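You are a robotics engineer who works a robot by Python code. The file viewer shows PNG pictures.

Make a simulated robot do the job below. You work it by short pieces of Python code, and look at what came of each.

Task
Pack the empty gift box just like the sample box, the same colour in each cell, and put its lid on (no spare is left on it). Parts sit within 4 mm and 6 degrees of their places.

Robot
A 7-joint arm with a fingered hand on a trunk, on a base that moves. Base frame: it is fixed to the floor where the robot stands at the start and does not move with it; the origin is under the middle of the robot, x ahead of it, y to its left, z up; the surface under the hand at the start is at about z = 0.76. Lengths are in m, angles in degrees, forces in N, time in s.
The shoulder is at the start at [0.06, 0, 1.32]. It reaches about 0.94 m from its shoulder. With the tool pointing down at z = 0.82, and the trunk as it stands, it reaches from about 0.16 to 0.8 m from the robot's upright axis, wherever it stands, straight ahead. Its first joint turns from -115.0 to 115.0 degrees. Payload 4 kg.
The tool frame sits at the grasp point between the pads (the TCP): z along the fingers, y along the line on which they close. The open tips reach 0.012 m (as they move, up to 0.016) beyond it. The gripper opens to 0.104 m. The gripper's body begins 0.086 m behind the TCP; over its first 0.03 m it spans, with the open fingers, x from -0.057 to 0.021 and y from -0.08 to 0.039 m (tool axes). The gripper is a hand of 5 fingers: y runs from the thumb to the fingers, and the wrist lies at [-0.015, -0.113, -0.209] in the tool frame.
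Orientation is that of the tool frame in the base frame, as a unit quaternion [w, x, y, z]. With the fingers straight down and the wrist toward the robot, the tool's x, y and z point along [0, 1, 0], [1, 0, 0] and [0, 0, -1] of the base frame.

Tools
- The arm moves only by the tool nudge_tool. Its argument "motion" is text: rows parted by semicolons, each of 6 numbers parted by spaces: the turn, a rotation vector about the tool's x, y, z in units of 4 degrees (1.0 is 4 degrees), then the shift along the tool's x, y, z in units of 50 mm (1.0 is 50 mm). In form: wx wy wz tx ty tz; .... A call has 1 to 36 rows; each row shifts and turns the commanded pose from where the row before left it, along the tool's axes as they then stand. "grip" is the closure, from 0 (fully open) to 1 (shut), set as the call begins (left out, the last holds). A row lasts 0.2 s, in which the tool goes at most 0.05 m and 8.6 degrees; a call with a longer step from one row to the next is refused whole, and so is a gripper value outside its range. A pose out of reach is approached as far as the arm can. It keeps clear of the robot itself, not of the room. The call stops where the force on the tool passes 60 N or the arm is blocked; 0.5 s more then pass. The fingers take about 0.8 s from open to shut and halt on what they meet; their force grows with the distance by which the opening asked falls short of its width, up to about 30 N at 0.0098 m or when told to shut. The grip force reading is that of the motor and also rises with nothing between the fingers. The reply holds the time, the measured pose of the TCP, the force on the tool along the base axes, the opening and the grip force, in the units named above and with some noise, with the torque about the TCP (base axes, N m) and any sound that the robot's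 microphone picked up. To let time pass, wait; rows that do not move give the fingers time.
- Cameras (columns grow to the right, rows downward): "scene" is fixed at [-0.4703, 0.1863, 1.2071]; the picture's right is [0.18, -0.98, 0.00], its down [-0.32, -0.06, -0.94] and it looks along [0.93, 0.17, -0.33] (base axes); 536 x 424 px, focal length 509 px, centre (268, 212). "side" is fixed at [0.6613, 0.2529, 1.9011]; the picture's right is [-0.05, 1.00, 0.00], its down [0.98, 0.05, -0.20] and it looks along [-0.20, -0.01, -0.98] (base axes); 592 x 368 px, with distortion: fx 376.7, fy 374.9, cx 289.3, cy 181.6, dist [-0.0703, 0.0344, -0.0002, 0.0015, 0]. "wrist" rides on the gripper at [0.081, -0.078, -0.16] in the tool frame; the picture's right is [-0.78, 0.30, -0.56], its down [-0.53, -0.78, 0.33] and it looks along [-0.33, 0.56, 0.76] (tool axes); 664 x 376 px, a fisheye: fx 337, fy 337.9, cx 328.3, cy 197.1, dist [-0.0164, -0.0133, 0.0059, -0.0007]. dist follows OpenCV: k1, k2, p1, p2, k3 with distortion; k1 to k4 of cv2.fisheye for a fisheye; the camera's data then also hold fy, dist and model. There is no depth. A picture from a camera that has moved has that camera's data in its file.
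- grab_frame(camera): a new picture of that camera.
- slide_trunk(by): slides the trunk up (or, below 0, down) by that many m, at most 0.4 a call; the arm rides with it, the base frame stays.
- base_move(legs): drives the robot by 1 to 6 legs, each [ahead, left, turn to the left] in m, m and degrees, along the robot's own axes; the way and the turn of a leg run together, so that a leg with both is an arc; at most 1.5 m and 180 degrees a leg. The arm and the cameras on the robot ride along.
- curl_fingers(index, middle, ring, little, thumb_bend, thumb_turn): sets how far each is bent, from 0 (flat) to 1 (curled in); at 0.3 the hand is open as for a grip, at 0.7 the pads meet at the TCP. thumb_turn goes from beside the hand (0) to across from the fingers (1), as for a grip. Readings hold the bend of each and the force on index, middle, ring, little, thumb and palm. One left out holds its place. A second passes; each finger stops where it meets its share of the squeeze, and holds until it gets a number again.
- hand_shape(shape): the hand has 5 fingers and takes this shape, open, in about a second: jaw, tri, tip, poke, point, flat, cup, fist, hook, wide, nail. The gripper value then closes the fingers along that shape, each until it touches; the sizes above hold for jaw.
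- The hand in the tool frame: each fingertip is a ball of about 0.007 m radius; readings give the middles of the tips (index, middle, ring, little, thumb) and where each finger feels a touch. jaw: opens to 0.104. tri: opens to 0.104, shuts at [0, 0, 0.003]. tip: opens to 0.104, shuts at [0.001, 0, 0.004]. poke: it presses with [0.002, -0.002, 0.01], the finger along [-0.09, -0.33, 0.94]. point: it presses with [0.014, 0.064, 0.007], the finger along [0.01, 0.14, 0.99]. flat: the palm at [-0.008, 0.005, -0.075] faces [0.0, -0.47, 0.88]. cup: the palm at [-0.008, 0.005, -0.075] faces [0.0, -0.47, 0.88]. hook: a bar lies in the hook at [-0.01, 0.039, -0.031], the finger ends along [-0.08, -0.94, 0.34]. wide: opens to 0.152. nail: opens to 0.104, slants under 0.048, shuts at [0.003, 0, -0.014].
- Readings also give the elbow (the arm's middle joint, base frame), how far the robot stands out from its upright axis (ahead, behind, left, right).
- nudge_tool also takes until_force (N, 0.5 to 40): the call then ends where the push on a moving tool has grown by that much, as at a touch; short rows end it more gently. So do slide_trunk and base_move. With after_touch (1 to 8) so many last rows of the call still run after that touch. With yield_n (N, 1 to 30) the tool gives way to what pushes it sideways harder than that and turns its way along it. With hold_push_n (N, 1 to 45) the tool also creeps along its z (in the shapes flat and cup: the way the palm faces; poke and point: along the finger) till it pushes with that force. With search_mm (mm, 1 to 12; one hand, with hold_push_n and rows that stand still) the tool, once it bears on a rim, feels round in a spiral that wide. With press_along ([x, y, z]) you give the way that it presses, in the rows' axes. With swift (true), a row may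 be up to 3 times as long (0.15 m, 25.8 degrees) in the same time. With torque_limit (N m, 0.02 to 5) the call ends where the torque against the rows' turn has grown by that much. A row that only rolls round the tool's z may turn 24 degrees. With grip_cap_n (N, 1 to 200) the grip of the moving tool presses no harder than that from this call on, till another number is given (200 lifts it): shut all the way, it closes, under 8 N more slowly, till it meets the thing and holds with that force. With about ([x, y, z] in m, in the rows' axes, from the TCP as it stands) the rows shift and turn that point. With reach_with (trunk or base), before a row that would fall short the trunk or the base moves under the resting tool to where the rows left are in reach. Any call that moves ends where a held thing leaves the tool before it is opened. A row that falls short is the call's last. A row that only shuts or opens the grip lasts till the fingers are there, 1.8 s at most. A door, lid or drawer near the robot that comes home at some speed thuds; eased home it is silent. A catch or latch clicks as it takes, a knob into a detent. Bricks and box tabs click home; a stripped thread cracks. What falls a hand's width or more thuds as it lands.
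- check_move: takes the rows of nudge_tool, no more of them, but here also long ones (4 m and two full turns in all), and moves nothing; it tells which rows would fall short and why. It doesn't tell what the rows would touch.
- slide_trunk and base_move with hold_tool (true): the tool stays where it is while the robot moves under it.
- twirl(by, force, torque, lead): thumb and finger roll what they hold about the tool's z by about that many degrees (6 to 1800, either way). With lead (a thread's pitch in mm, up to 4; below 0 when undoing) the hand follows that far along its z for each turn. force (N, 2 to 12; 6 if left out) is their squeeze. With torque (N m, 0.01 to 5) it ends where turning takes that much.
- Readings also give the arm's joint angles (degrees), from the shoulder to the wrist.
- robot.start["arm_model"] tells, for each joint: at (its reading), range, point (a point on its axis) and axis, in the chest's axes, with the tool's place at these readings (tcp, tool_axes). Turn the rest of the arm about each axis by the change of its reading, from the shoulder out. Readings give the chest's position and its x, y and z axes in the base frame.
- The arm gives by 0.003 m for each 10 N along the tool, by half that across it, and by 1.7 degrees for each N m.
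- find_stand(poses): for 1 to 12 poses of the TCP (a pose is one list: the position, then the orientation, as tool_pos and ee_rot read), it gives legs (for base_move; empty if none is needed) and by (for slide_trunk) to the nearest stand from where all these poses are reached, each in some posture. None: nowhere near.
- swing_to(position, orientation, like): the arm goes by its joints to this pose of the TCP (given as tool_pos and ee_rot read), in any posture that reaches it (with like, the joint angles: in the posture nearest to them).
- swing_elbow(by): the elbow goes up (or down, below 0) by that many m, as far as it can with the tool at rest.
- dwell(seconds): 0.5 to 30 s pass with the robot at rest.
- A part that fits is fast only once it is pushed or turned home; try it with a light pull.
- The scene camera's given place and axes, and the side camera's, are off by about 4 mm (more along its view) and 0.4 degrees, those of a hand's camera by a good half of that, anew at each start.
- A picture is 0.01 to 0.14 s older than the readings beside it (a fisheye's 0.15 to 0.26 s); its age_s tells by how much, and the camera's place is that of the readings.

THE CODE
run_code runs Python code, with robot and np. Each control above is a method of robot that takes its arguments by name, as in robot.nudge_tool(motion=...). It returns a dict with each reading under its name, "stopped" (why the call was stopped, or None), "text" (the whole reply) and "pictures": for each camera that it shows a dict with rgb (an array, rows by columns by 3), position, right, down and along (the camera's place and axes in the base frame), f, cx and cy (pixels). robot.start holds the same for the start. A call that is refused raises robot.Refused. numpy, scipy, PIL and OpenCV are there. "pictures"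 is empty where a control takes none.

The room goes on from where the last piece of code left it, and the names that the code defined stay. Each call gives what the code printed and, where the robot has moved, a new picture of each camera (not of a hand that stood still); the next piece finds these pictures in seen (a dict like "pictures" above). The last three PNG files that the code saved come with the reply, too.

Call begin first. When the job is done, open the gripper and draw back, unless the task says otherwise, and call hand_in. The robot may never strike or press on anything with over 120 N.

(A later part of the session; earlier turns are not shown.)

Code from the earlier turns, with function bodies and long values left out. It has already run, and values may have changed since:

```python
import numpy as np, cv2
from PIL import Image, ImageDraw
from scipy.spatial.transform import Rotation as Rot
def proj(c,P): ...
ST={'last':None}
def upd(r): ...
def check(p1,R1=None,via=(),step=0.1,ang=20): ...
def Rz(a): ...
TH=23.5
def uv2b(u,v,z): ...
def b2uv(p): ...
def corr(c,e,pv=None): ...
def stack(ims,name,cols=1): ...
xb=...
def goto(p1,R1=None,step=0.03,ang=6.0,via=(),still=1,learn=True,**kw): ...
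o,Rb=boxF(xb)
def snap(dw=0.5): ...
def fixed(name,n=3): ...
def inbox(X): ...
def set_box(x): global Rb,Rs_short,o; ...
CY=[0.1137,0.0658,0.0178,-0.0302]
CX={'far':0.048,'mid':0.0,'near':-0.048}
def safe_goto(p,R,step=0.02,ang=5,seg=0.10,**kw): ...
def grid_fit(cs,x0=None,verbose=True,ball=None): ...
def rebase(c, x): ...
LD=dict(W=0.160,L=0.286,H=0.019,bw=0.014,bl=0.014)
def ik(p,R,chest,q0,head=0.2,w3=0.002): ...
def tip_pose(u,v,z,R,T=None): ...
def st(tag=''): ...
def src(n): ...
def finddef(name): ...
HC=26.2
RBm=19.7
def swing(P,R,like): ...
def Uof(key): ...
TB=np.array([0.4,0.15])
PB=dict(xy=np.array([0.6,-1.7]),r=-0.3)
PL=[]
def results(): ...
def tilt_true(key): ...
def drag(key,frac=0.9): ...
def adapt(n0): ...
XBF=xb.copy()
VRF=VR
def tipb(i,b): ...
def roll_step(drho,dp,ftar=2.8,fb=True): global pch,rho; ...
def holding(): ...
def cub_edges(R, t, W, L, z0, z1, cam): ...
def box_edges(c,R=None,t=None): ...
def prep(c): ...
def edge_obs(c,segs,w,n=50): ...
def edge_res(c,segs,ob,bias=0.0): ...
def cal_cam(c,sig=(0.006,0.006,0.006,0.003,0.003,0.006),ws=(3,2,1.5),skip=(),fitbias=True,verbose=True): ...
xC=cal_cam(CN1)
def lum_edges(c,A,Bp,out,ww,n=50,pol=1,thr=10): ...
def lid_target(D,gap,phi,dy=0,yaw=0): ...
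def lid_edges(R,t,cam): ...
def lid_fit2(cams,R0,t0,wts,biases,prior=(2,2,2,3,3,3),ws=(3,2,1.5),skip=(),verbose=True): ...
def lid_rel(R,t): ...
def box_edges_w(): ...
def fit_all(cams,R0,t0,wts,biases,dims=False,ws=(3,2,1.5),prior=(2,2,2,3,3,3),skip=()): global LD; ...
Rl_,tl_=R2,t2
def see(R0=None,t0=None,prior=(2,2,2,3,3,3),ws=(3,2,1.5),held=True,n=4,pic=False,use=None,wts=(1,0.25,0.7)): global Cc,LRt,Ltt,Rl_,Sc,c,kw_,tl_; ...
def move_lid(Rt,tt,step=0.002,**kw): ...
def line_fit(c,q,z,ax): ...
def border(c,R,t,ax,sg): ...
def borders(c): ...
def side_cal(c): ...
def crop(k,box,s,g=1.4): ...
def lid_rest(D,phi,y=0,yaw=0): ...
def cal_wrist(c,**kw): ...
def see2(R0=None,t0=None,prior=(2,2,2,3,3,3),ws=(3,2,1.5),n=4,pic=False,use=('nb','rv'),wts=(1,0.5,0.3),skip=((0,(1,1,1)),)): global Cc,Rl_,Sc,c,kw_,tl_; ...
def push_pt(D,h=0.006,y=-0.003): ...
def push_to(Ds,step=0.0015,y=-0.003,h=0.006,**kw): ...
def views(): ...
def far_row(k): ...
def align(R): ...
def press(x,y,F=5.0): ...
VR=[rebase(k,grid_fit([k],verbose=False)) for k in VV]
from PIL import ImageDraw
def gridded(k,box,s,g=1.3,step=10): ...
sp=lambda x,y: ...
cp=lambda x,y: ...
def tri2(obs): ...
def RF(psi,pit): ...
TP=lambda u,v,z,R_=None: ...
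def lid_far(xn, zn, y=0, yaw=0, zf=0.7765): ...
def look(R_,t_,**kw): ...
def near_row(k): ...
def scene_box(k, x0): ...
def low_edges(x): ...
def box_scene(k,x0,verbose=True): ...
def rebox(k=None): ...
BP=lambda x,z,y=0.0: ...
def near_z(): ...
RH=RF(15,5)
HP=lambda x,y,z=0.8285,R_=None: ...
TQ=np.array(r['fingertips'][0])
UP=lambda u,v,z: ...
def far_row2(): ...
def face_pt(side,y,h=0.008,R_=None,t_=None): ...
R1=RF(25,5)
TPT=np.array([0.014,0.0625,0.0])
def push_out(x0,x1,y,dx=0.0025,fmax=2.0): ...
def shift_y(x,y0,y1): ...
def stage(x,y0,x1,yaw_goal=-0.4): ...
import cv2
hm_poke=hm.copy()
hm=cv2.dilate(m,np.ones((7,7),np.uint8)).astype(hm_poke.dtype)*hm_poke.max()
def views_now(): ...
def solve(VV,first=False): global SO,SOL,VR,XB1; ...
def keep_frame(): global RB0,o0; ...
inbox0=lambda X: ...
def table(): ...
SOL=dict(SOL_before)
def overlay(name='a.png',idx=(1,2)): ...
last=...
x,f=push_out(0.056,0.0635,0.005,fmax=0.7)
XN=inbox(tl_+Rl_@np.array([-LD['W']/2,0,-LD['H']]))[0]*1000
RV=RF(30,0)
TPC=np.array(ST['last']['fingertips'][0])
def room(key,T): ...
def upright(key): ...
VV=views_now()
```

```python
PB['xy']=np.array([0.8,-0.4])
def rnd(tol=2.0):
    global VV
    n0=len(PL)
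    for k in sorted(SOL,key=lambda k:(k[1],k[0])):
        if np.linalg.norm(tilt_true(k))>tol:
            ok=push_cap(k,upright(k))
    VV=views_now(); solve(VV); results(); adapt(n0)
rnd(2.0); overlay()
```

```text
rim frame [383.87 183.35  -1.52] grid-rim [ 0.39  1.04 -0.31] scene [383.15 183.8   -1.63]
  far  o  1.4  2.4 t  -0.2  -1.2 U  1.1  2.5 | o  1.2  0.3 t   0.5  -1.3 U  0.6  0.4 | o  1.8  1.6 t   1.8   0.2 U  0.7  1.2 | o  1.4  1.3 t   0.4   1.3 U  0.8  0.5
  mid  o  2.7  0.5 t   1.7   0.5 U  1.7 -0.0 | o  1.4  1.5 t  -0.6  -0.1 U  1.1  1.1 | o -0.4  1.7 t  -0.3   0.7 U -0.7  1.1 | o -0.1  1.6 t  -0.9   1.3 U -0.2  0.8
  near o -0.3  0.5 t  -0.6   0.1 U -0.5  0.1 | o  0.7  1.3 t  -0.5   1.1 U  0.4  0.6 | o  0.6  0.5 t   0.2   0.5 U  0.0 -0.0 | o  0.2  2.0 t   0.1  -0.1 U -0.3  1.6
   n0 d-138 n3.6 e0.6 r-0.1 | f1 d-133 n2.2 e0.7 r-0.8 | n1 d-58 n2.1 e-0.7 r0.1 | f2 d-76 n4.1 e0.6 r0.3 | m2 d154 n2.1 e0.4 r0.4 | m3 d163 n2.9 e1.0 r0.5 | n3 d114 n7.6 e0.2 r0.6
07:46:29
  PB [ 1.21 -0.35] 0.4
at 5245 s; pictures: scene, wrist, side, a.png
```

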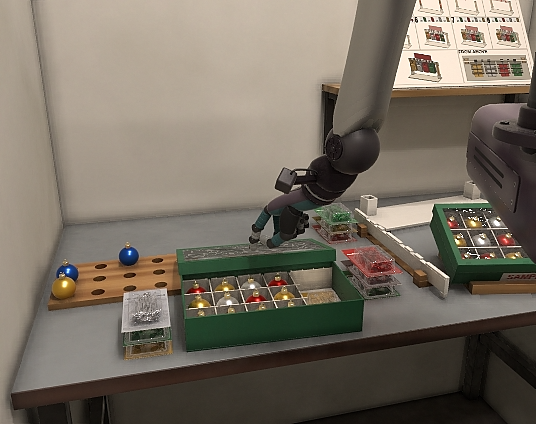

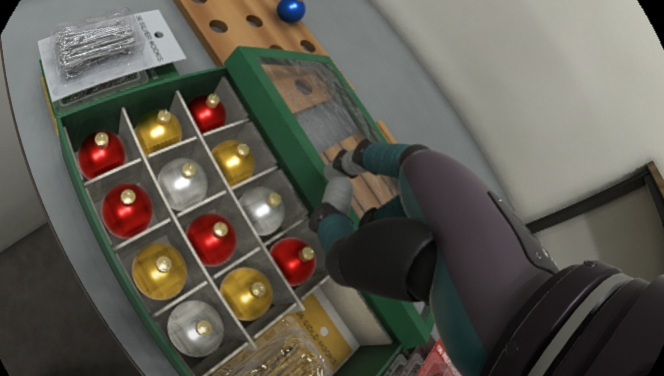

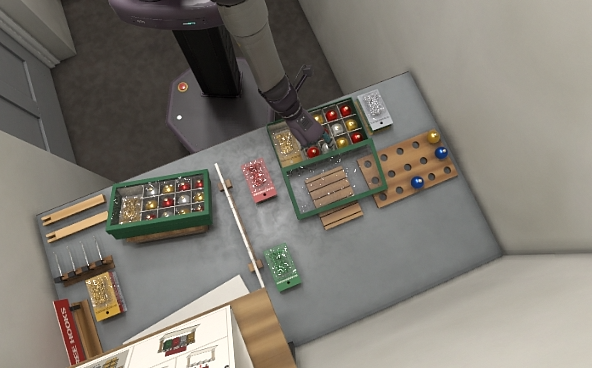

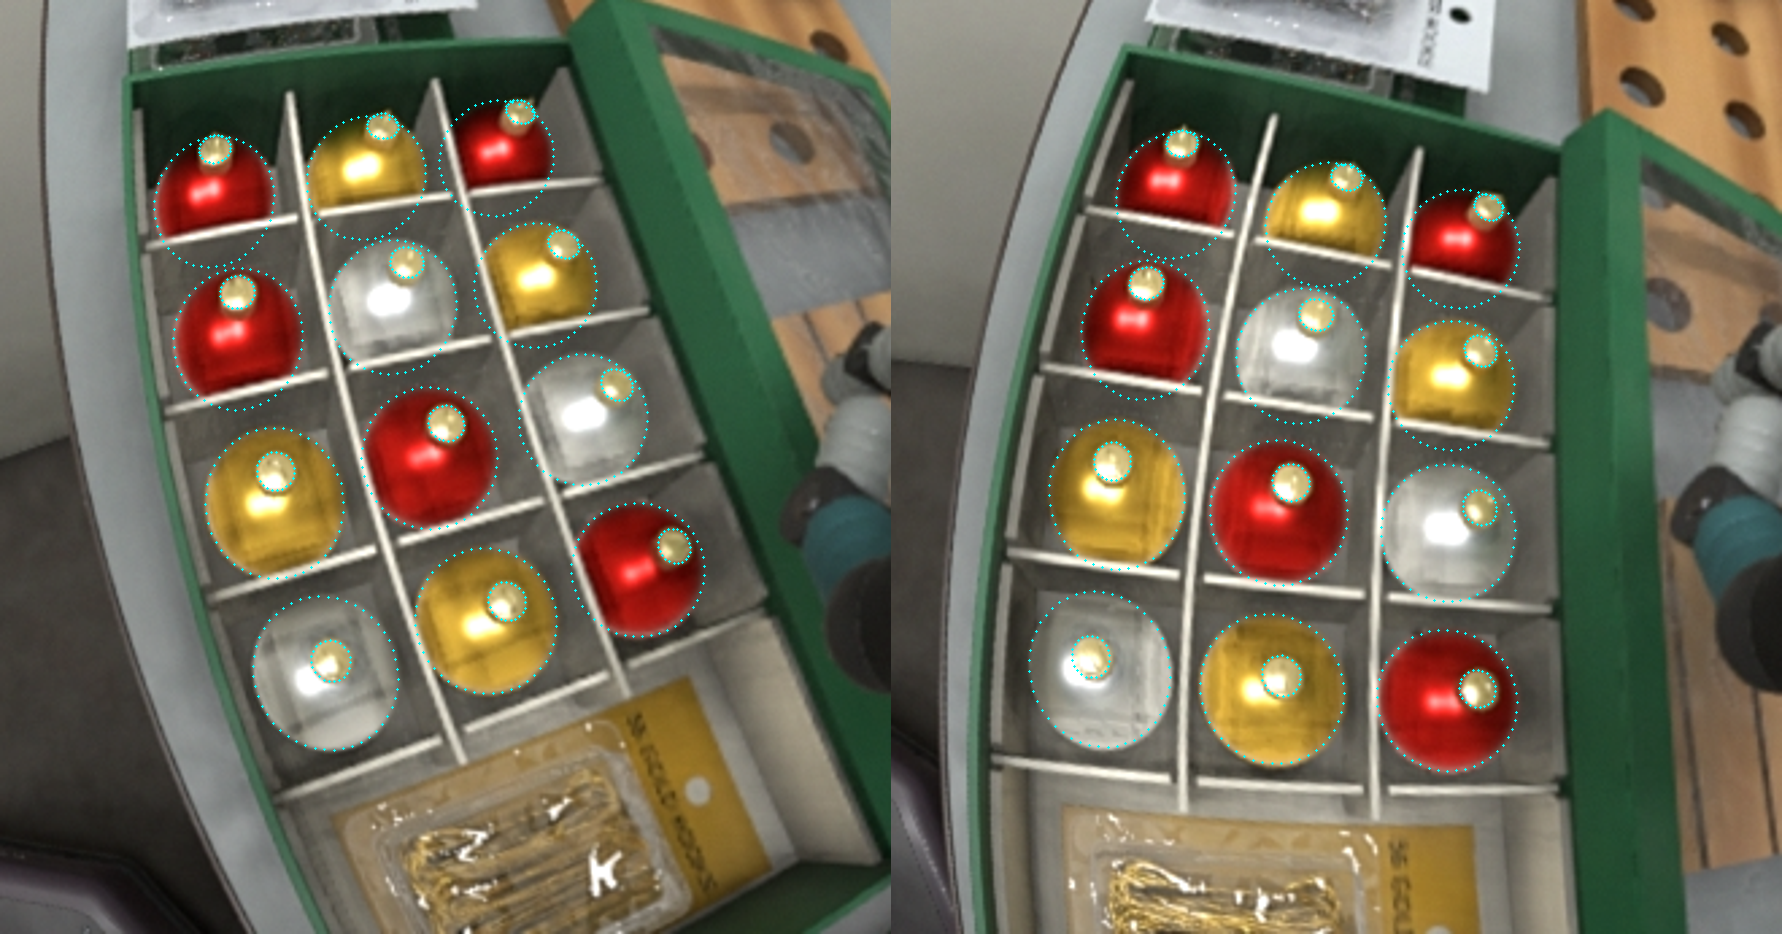

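```python
SOLG=dict(SOL); VRG=VR; XBG=xb.copy()
safe_goto(HP(0.085,-0.075,0.865,R_=RF(35,0)),RF(35,0),step=0.015); kA=snap(); xg=grid_fit([kA]); kA=rebase(kA,xg-np.array([0.00039,0.00104,-0.31]))
def rect(k,x_box,z=0.7645,s=5):
    R=Rz(TH+x_box[2]); o_=uv2b(x_box[0],x_box[1],0); xs=np.arange(80,-80,-1/s)/1000; ys=np.arange(-40,-145,-1/s)/1000; GX,GY=np.meshgrid(xs,ys,indexing='ij')
    P=o_+np.stack([GX,GY,np.full_like(GX,z)],-1)@R.T; q=proj(k,P.reshape(-1,3)).reshape(*GX.shape,2).astype(np.float32)
    im=Image.fromarray(np.clip(cv2.remap(k['rgb'],q[...,0],q[...,1],cv2.INTER_CUBIC)*1.3,0,255).astype(np.uint8)); d=ImageDraw.Draw(im)
    for xx in range(-70,71,10): d.line([(0,(80-xx)*s),(10,(80-xx)*s)],fill='cyan'); d.text((12,(80-xx)*s-5),str(xx),fill='cyan')
    for yy in range(-50,-141,-10): d.line([((-40-yy)*s,0),((-40-yy)*s,10)],fill='cyan'); d.text(((-40-yy)*s-8,12),str(yy),fill='cyan')
    for xx in (-60,0,60): d.line([(0,(80-xx)*s),(im.width,(80-xx)*s)],fill='magenta')
    for yy in (-61,-96,-131): d.line([((-40-yy)*s,0),((-40-yy)*s,im.height)],fill='magenta')
    return im
stack([rect(VRF[2],XBF),rect(VRF[3],XBF),rect(kA,xb)],'a.png',3)
```

```text
grid u 384.5 v 184.8 yaw -2.03 [56, 55, 57, 57, 60, 60] rms 0.44
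at 5247 s; pictures: scene, wrist, side, a.png
```

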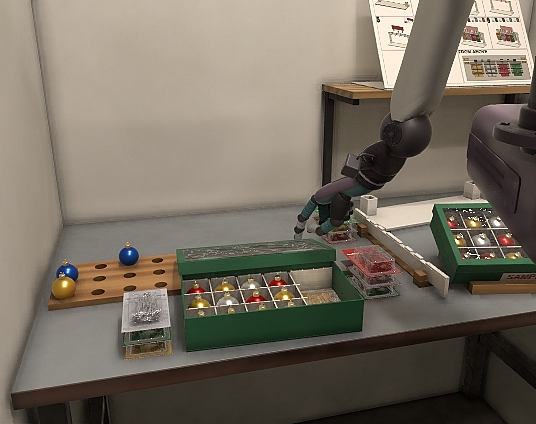

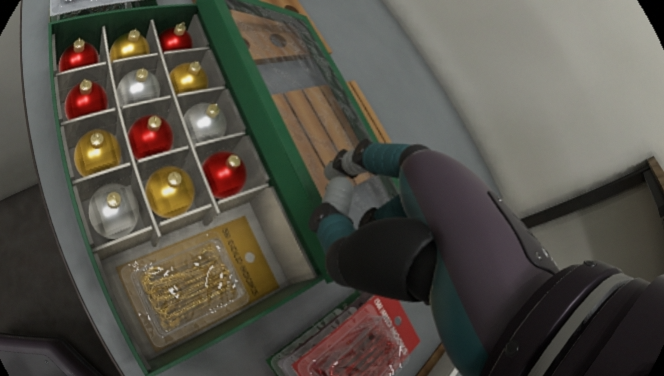

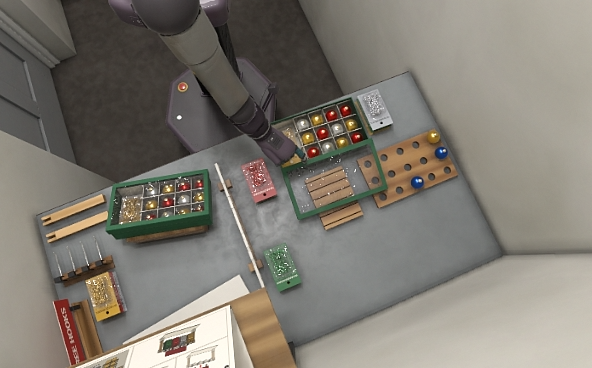

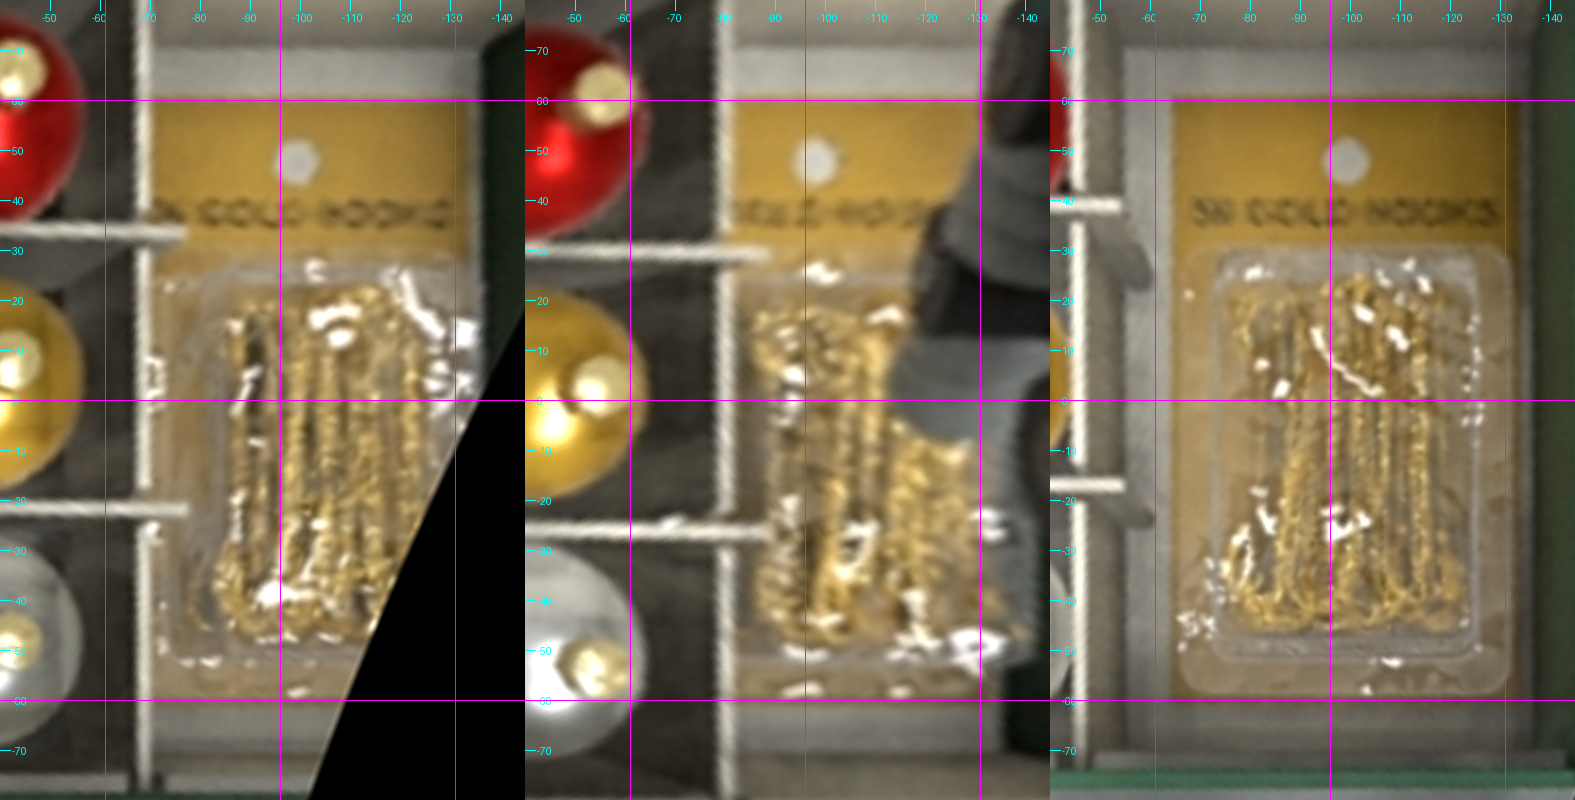

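```python
safe_goto(tip_pose(0.40,0.15,0.97,R1,TPT),R1,step=0.02); REFO=corr(fixed('scene',6),xC[:6]); set_box(rebox(REFO)); XSG=xb.copy()
upd(robot.hand_shape(shape='poke')); hm_point=hm; hm=hm_poke; ch=np.array(ST['last']['chest position'])
RU=RF(25,-10); UP=lambda u,v,z:tip_pose(u,v,z,RU,TQ)
q,e=ik(UP(0.53,0.17,0.95),RU,ch,np.array([-40,60,14,75,-26,22,16.]),0.1,w3=0.05); print(q.round(0),e); swing(UP(0.53,0.17,0.95),RU,q)
r=upd(robot.dwell(seconds=0.6)); TQ=np.array(r['fingertips'][0]); print(TQ,r['joint angles'])
look(*lid_far(0.0717,0,0,0,zf=0.7785),wts=(1,0.7,0.0),use=('nb',))
def pull_pt(xn,y,h=0.0065):
    R_,t_=lid_far(xn,0,0,0,zf=0.7785); return face_pt(1,y,h,R_,t_)-RU@TQ
print(b2uv(pull_pt(0.0717,0)+RU@TQ)); print(check(pull_pt(0.080,0),RU,via=[(pull_pt(0.08,0)+[0,0,0.05],RU)],step=0.02)[:300])
```

```text
[('nb', 80, 0.2), ('vl', 11, 0.27), ('vr', 10, 0.18)] [383.28 184.08  -1.78]
   box moved by [ 8.67  1.74 -1.53]
[-39.  60.  14.  77. -32.  19.  23.] 1.704208949265284e-13
[ 0.0019 -0.0006  0.0026] [-39.9, 59.2, 12.8, 78.0, -28.4, 18.1, 20.5]
     01-1:10/0.06 0-11:17/0.01 111:49/0.00 211:8/0.11 2-1-1:8/-0.09 w0-1:49/-0.02
     011:35/-0.00 0-1-1:35/0.00 111:14/0.42 1-1-1:17/0.41 21-1:5/-0.51 2-11:8/0.65 w0-1:6/-0.11 w1-1:27/-0.60
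     011:50/-0.29 0-11:11/-1.07 111:19/-2.86 1-1-1:24/2.52 2-11:8/1.74 w0-1:11/-2.92
  lid: D -148.5 gap -39.3  y far -0.6 near -1.2  roll 0.15 slope 14.29 yaw 0.22  near z 0.5
   dims [0. 0. 0.]
   near skirt x 72.9
[0.6215 0.177  0.7911]
every row is in reach
fingertips at the last pose, as now bent (base frame): [[0.509, 0.413, 0.792], [0.52, 0.41, 0.841], [0.531, 0.398, 0.85], [0.54, 0.39, 0.857], [0.509, 0.419, 0.835]]
at 5254 s; pictures: scene, wrist, side, a.png, b.png
```

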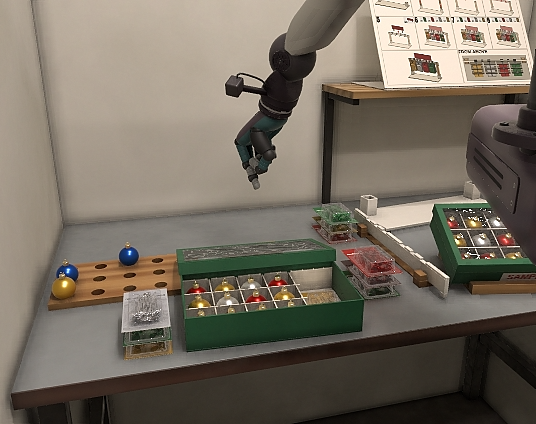

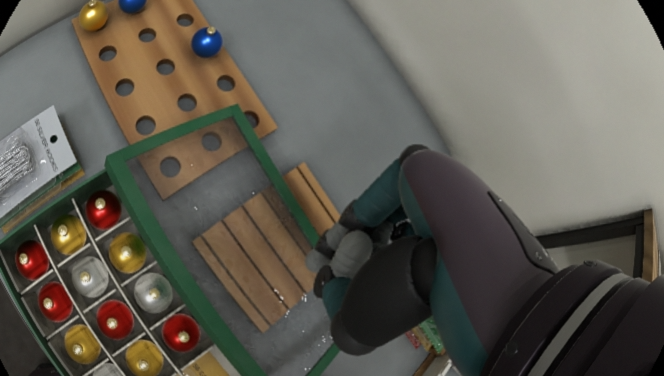

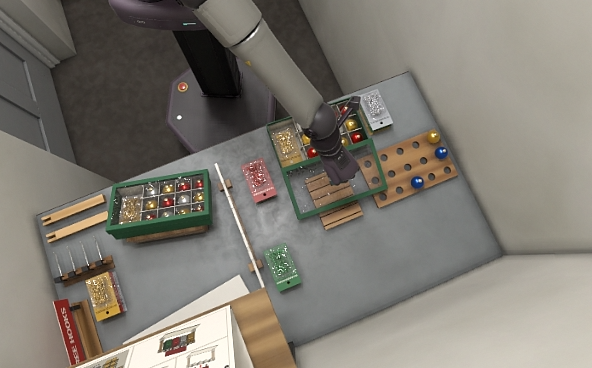

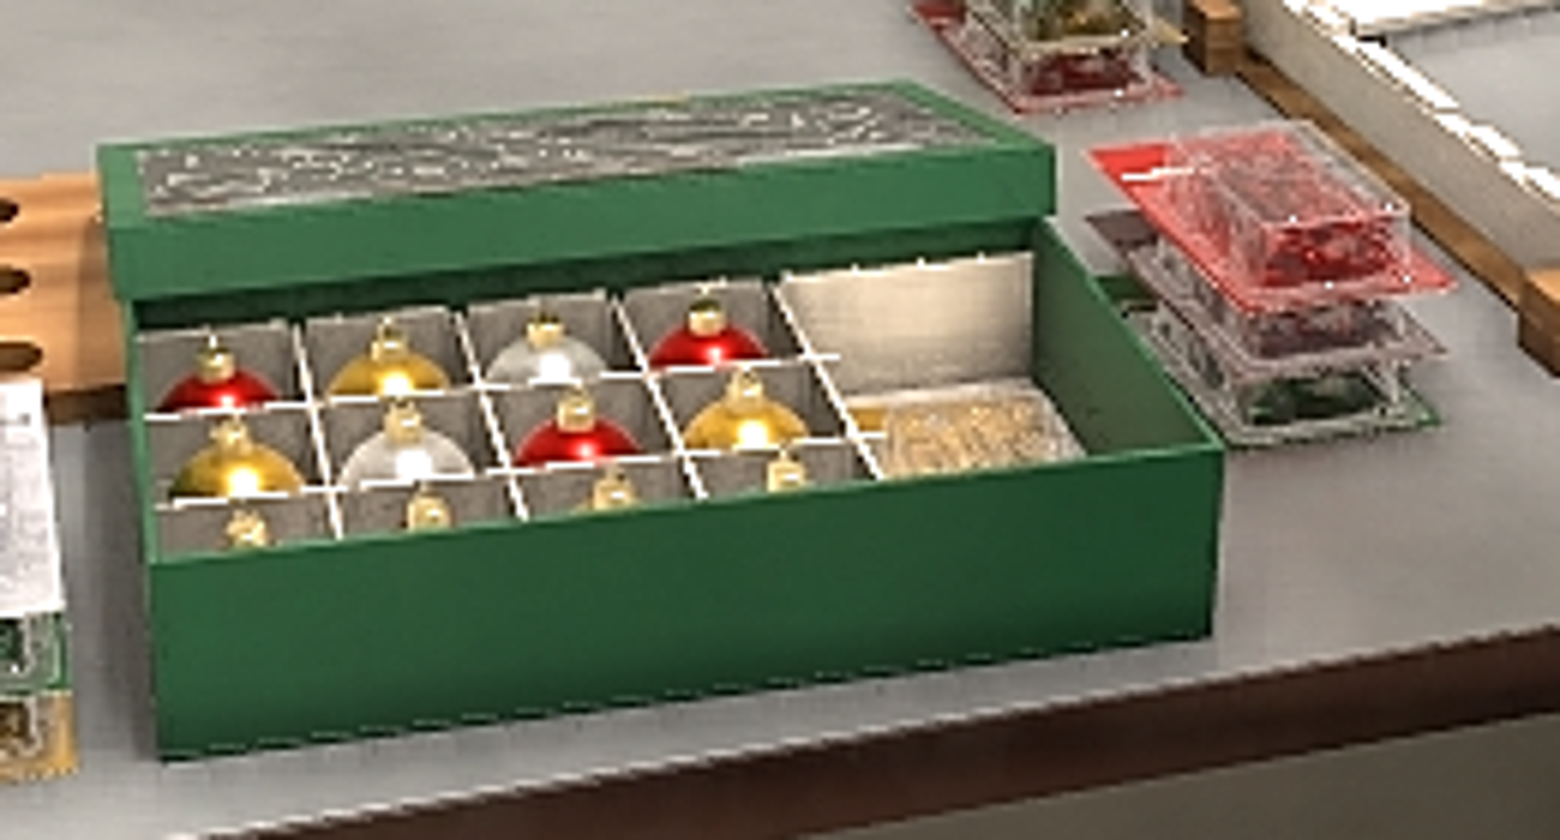

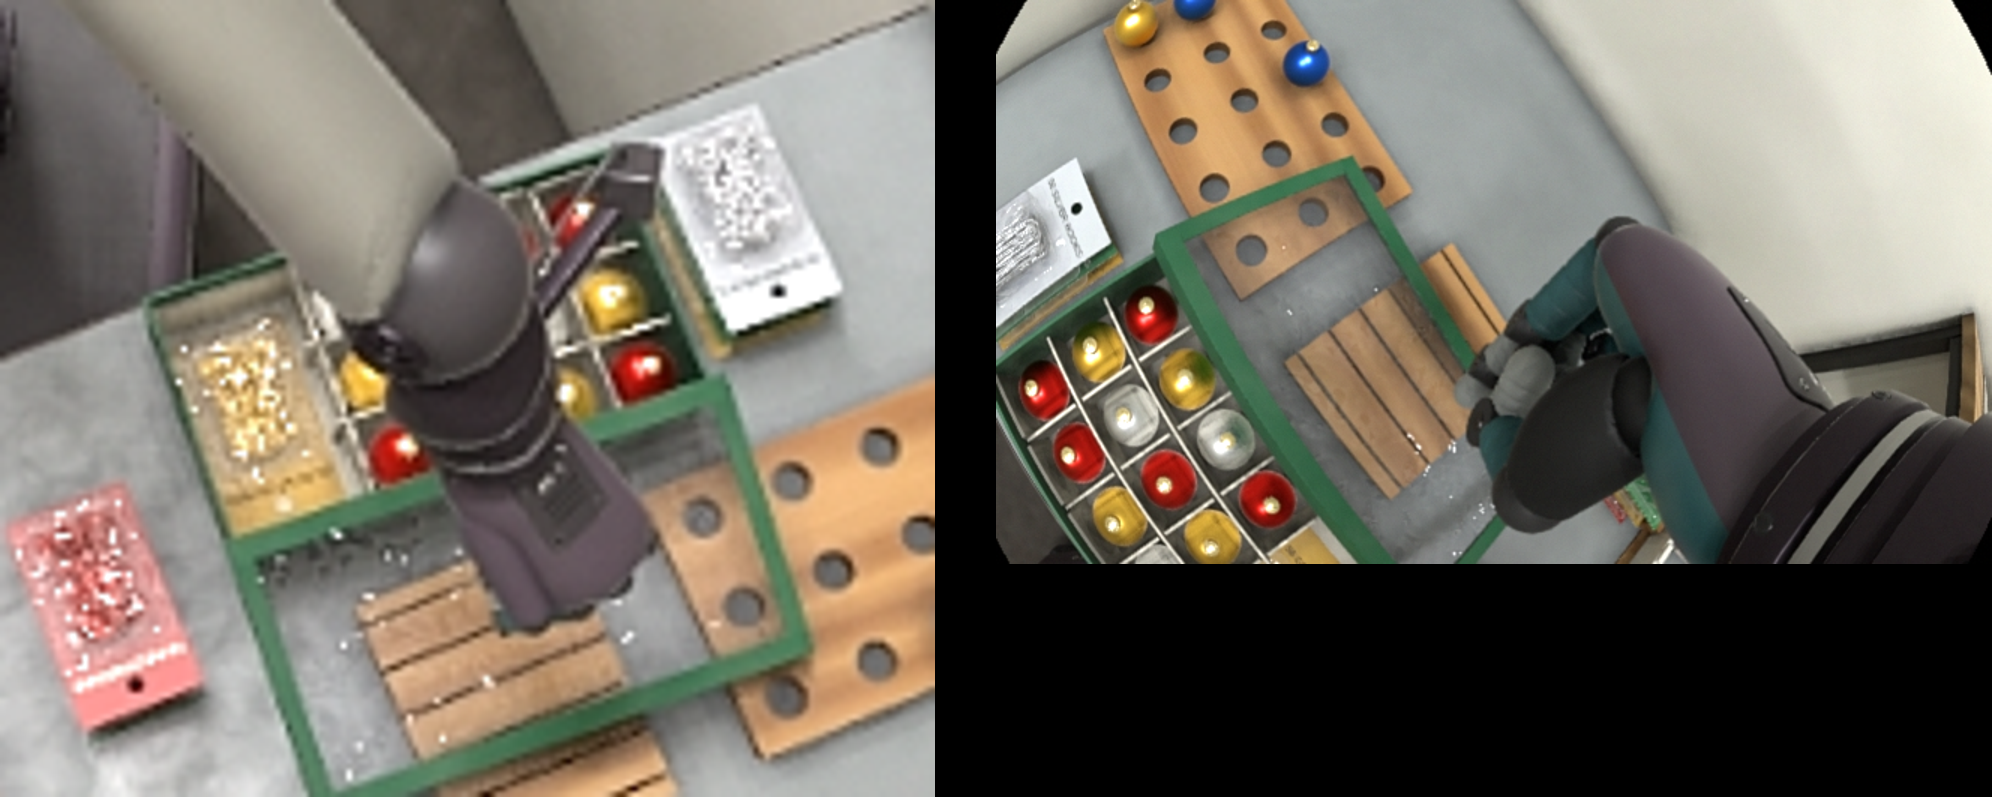

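```python
def pull(x0,x1,y,dx=0.0025,fmax=0.55,h=0.006):
    out=[]; n=int(round((x0-x1)/dx))
    for x in np.linspace(x0,x1,n+1)[1:]:
        r=goto(pull_pt(x,y,h),RU,step=0.0013,learn=False,still=1); f=r['finger forces'][0]; out.append('%.1f:%.1f'%(x*1000,f))
        if f>fmax or max(r['finger forces'][1:])>0.5: break
    print(' '.join(out)); return x,f
def chk(xn,yaw=0):
    xr=rebox(); look(*lid_far(xn,0,0,yaw,zf=0.7785),wts=(1,0.7,0.0),use=('nb',)); print('   joints',ST['last']['joint angles'])
YP=-0.006
safe_goto(pull_pt(0.084,YP)+[0,0,0.05],RU,step=0.02); safe_goto(pull_pt(0.084,YP,0.006),RU,step=0.006,until_force=3); st()
goto(pull_pt(0.077,YP,0.006),RU,step=0.002); st()
x,f=pull(0.077,0.057,YP); chk(x)
```

```text
index at [634.8 167.7 791.8] F [-1.2  0.3  0.3] ff [0.0, 0.0, 0.0, 0.0, 0.0, 0.0] bend [0.71, 0.93, 0.95, 0.96, 1.0, 1.0]  
 index at [627.  170.  791.4] F [-0.5  0.6  0.7] ff [0.0, 0.1, 0.0, 0.0, 0.0, 0.1] bend [0.71, 0.93, 0.95, 0.96, 1.0, 1.0]  
74.5:0.0 72.0:0.0 69.5:0.1 67.0:0.1 64.5:0.1 62.0:0.0 59.5:0.2 57.0:0.2
   [('nb', 80, 0.2), ('vl', 11, 0.25), ('vr', 10, 0.18)] [383.28 184.14  -1.76]
   box moved by [ 8.67  1.8  -1.51]
     01-1:10/-0.04 0-11:18/-0.11 111:40/0.09 211:8/0.25 2-1-1:8/-0.10 w0-1:50/-0.01
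     011:35/-0.01 0-1-1:35/0.00 111:8/0.99 1-1-1:23/0.20 21-1:8/0.05 2-11:5/-0.10 w0-1:11/-1.60 w1-1:29/-0.70
     011:33/-1.12 111:12/-2.16
  lid: D -135.4 gap -38.6  y far -0.0 near -0.3  roll 0.09 slope 14.29 yaw 0.08  near z 1.2
   dims [0. 0. 0.]
   near skirt x 59.8
   joints [-38.9, 90.6, 16.7, 41.7, -27.7, 22.9, 9.4]
at 5267 s; pictures: scene, wrist, side, a.png, b.png
```

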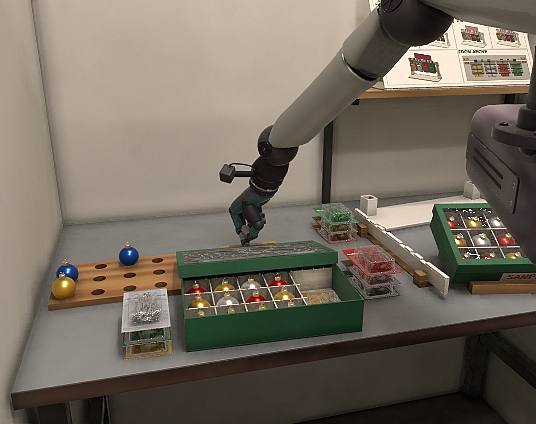

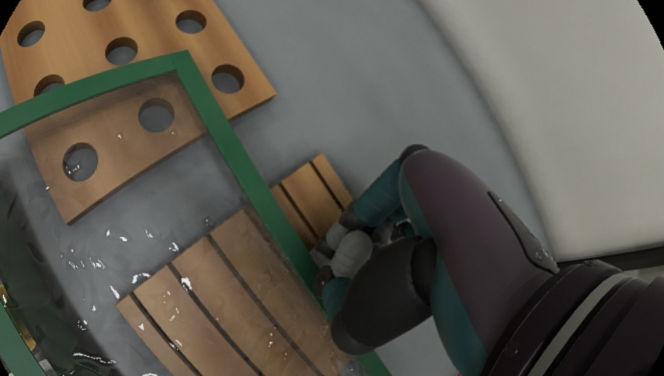

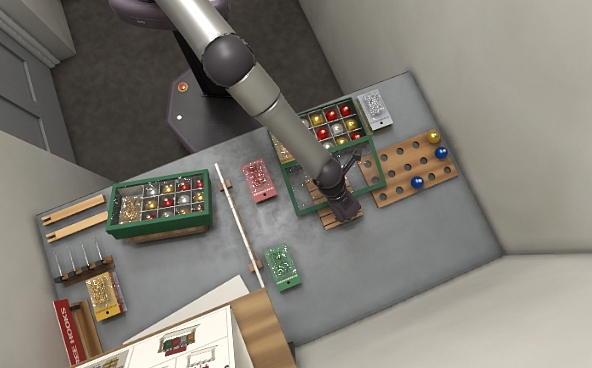

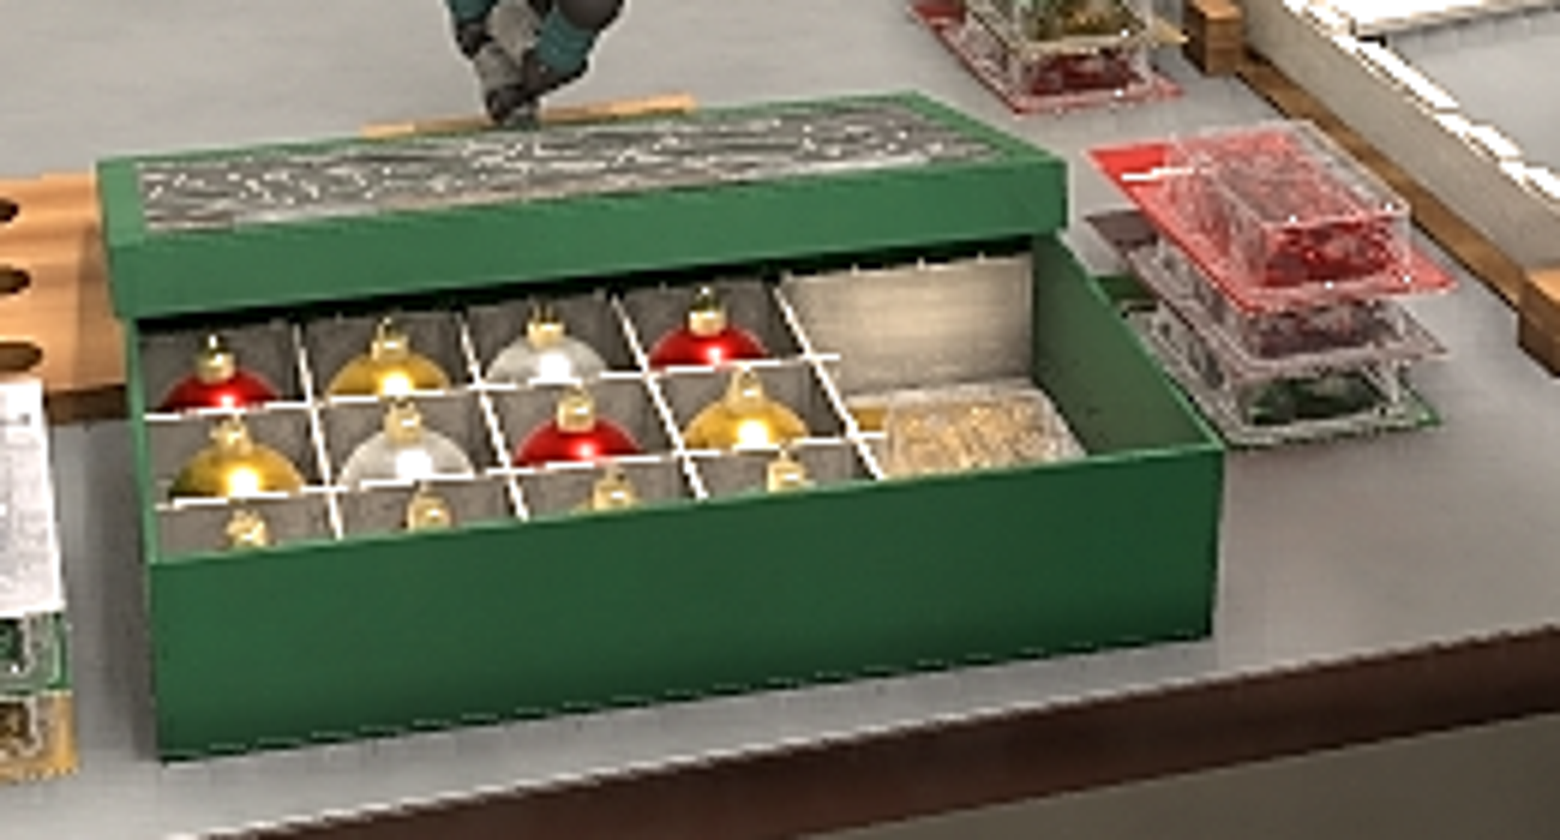

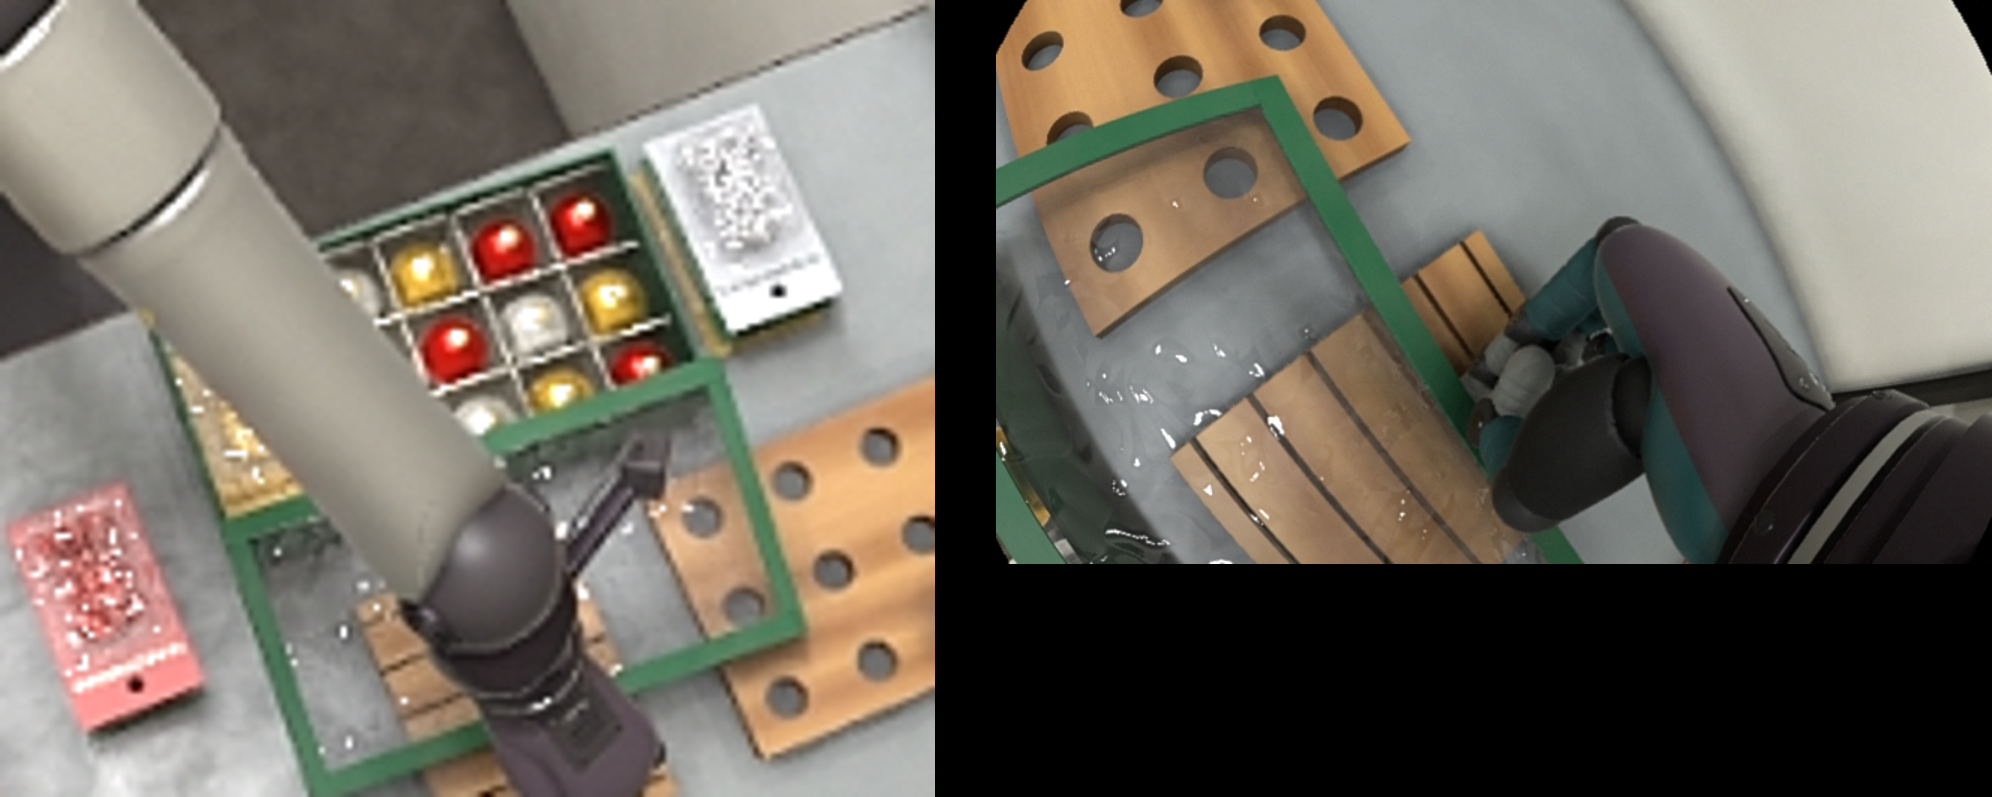

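```python
yawl=lambda:Rot.from_matrix(Rb.T@Rl_).as_euler('xyz',degrees=True)[2]
for x1 in (0.037,0.017):
    x,f=pull(x,x1,YP); chk(x+0.002,yawl())
    if f>0.55 or abs(yawl())>0.6: break
```

```text
54.5:0.1 52.0:0.1 49.5:0.0 47.0:0.1 44.5:0.2 42.0:0.2 39.5:0.1 37.0:0.0
   [('nb', 80, 0.2), ('vl', 11, 0.25), ('vr', 10, 0.18)] [383.25 184.14  -1.77]
   box moved by [ 8.65  1.79 -1.51]
     01-1:11/-0.00 0-11:18/-0.08 111:36/0.05 211:8/-0.03 2-1-1:8/-0.39 w0-1:48/0.00
     011:31/-0.00 0-1-1:35/0.01 111:8/0.99 11-1:12/0.30 21-1:8/-0.32 2-1-1:8/-1.55 w0-1:19/-0.45 w1-1:26/-0.76
     011:34/-1.11 111:23/-1.60
  lid: D -113.9 gap -38.5  y far 0.2 near 0.4  roll 0.11 slope 14.34 yaw -0.10  near z 1.4
   dims [ 0. -0.  0.]
   near skirt x 38.3
   joints [-39.7, 87.2, 14.4, 49.4, -29.4, 18.6, 14.2]
34.5:0.1 32.0:0.1 29.5:0.3 27.0:0.2 24.5:0.1 22.0:0.1 19.5:0.1 17.0:0.1
   [('nb', 80, 0.21), ('vl', 11, 0.26), ('vr', 10, 0.2)] [383.24 184.14  -1.76]
   box moved by [ 8.64  1.79 -1.51]
     011:10/0.02 0-11:19/-0.11 111:35/0.08 2-11:8/-0.07 2-1-1:6/-0.12 w0-1:50/0.01
     011:27/0.00 0-1-1:35/0.01 111:10/1.00 11-1:19/0.14 21-1:8/-0.27 2-1-1:8/0.32 w1-1:23/-0.79
     011:35/-0.44 111:25/-1.36
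  lid: D -94.1 gap -38.8  y far 0.2 near 1.2  roll 0.07 slope 14.39 yaw -0.35  near z 1.3
   dims [ 0. -0.  0.]
   near skirt x 18.5
   joints [-41.3, 84.5, 11.3, 55.5, -29.2, 14.7, 17.6]
at 5280 s; pictures: scene, wrist, side, a.png, b.png
```

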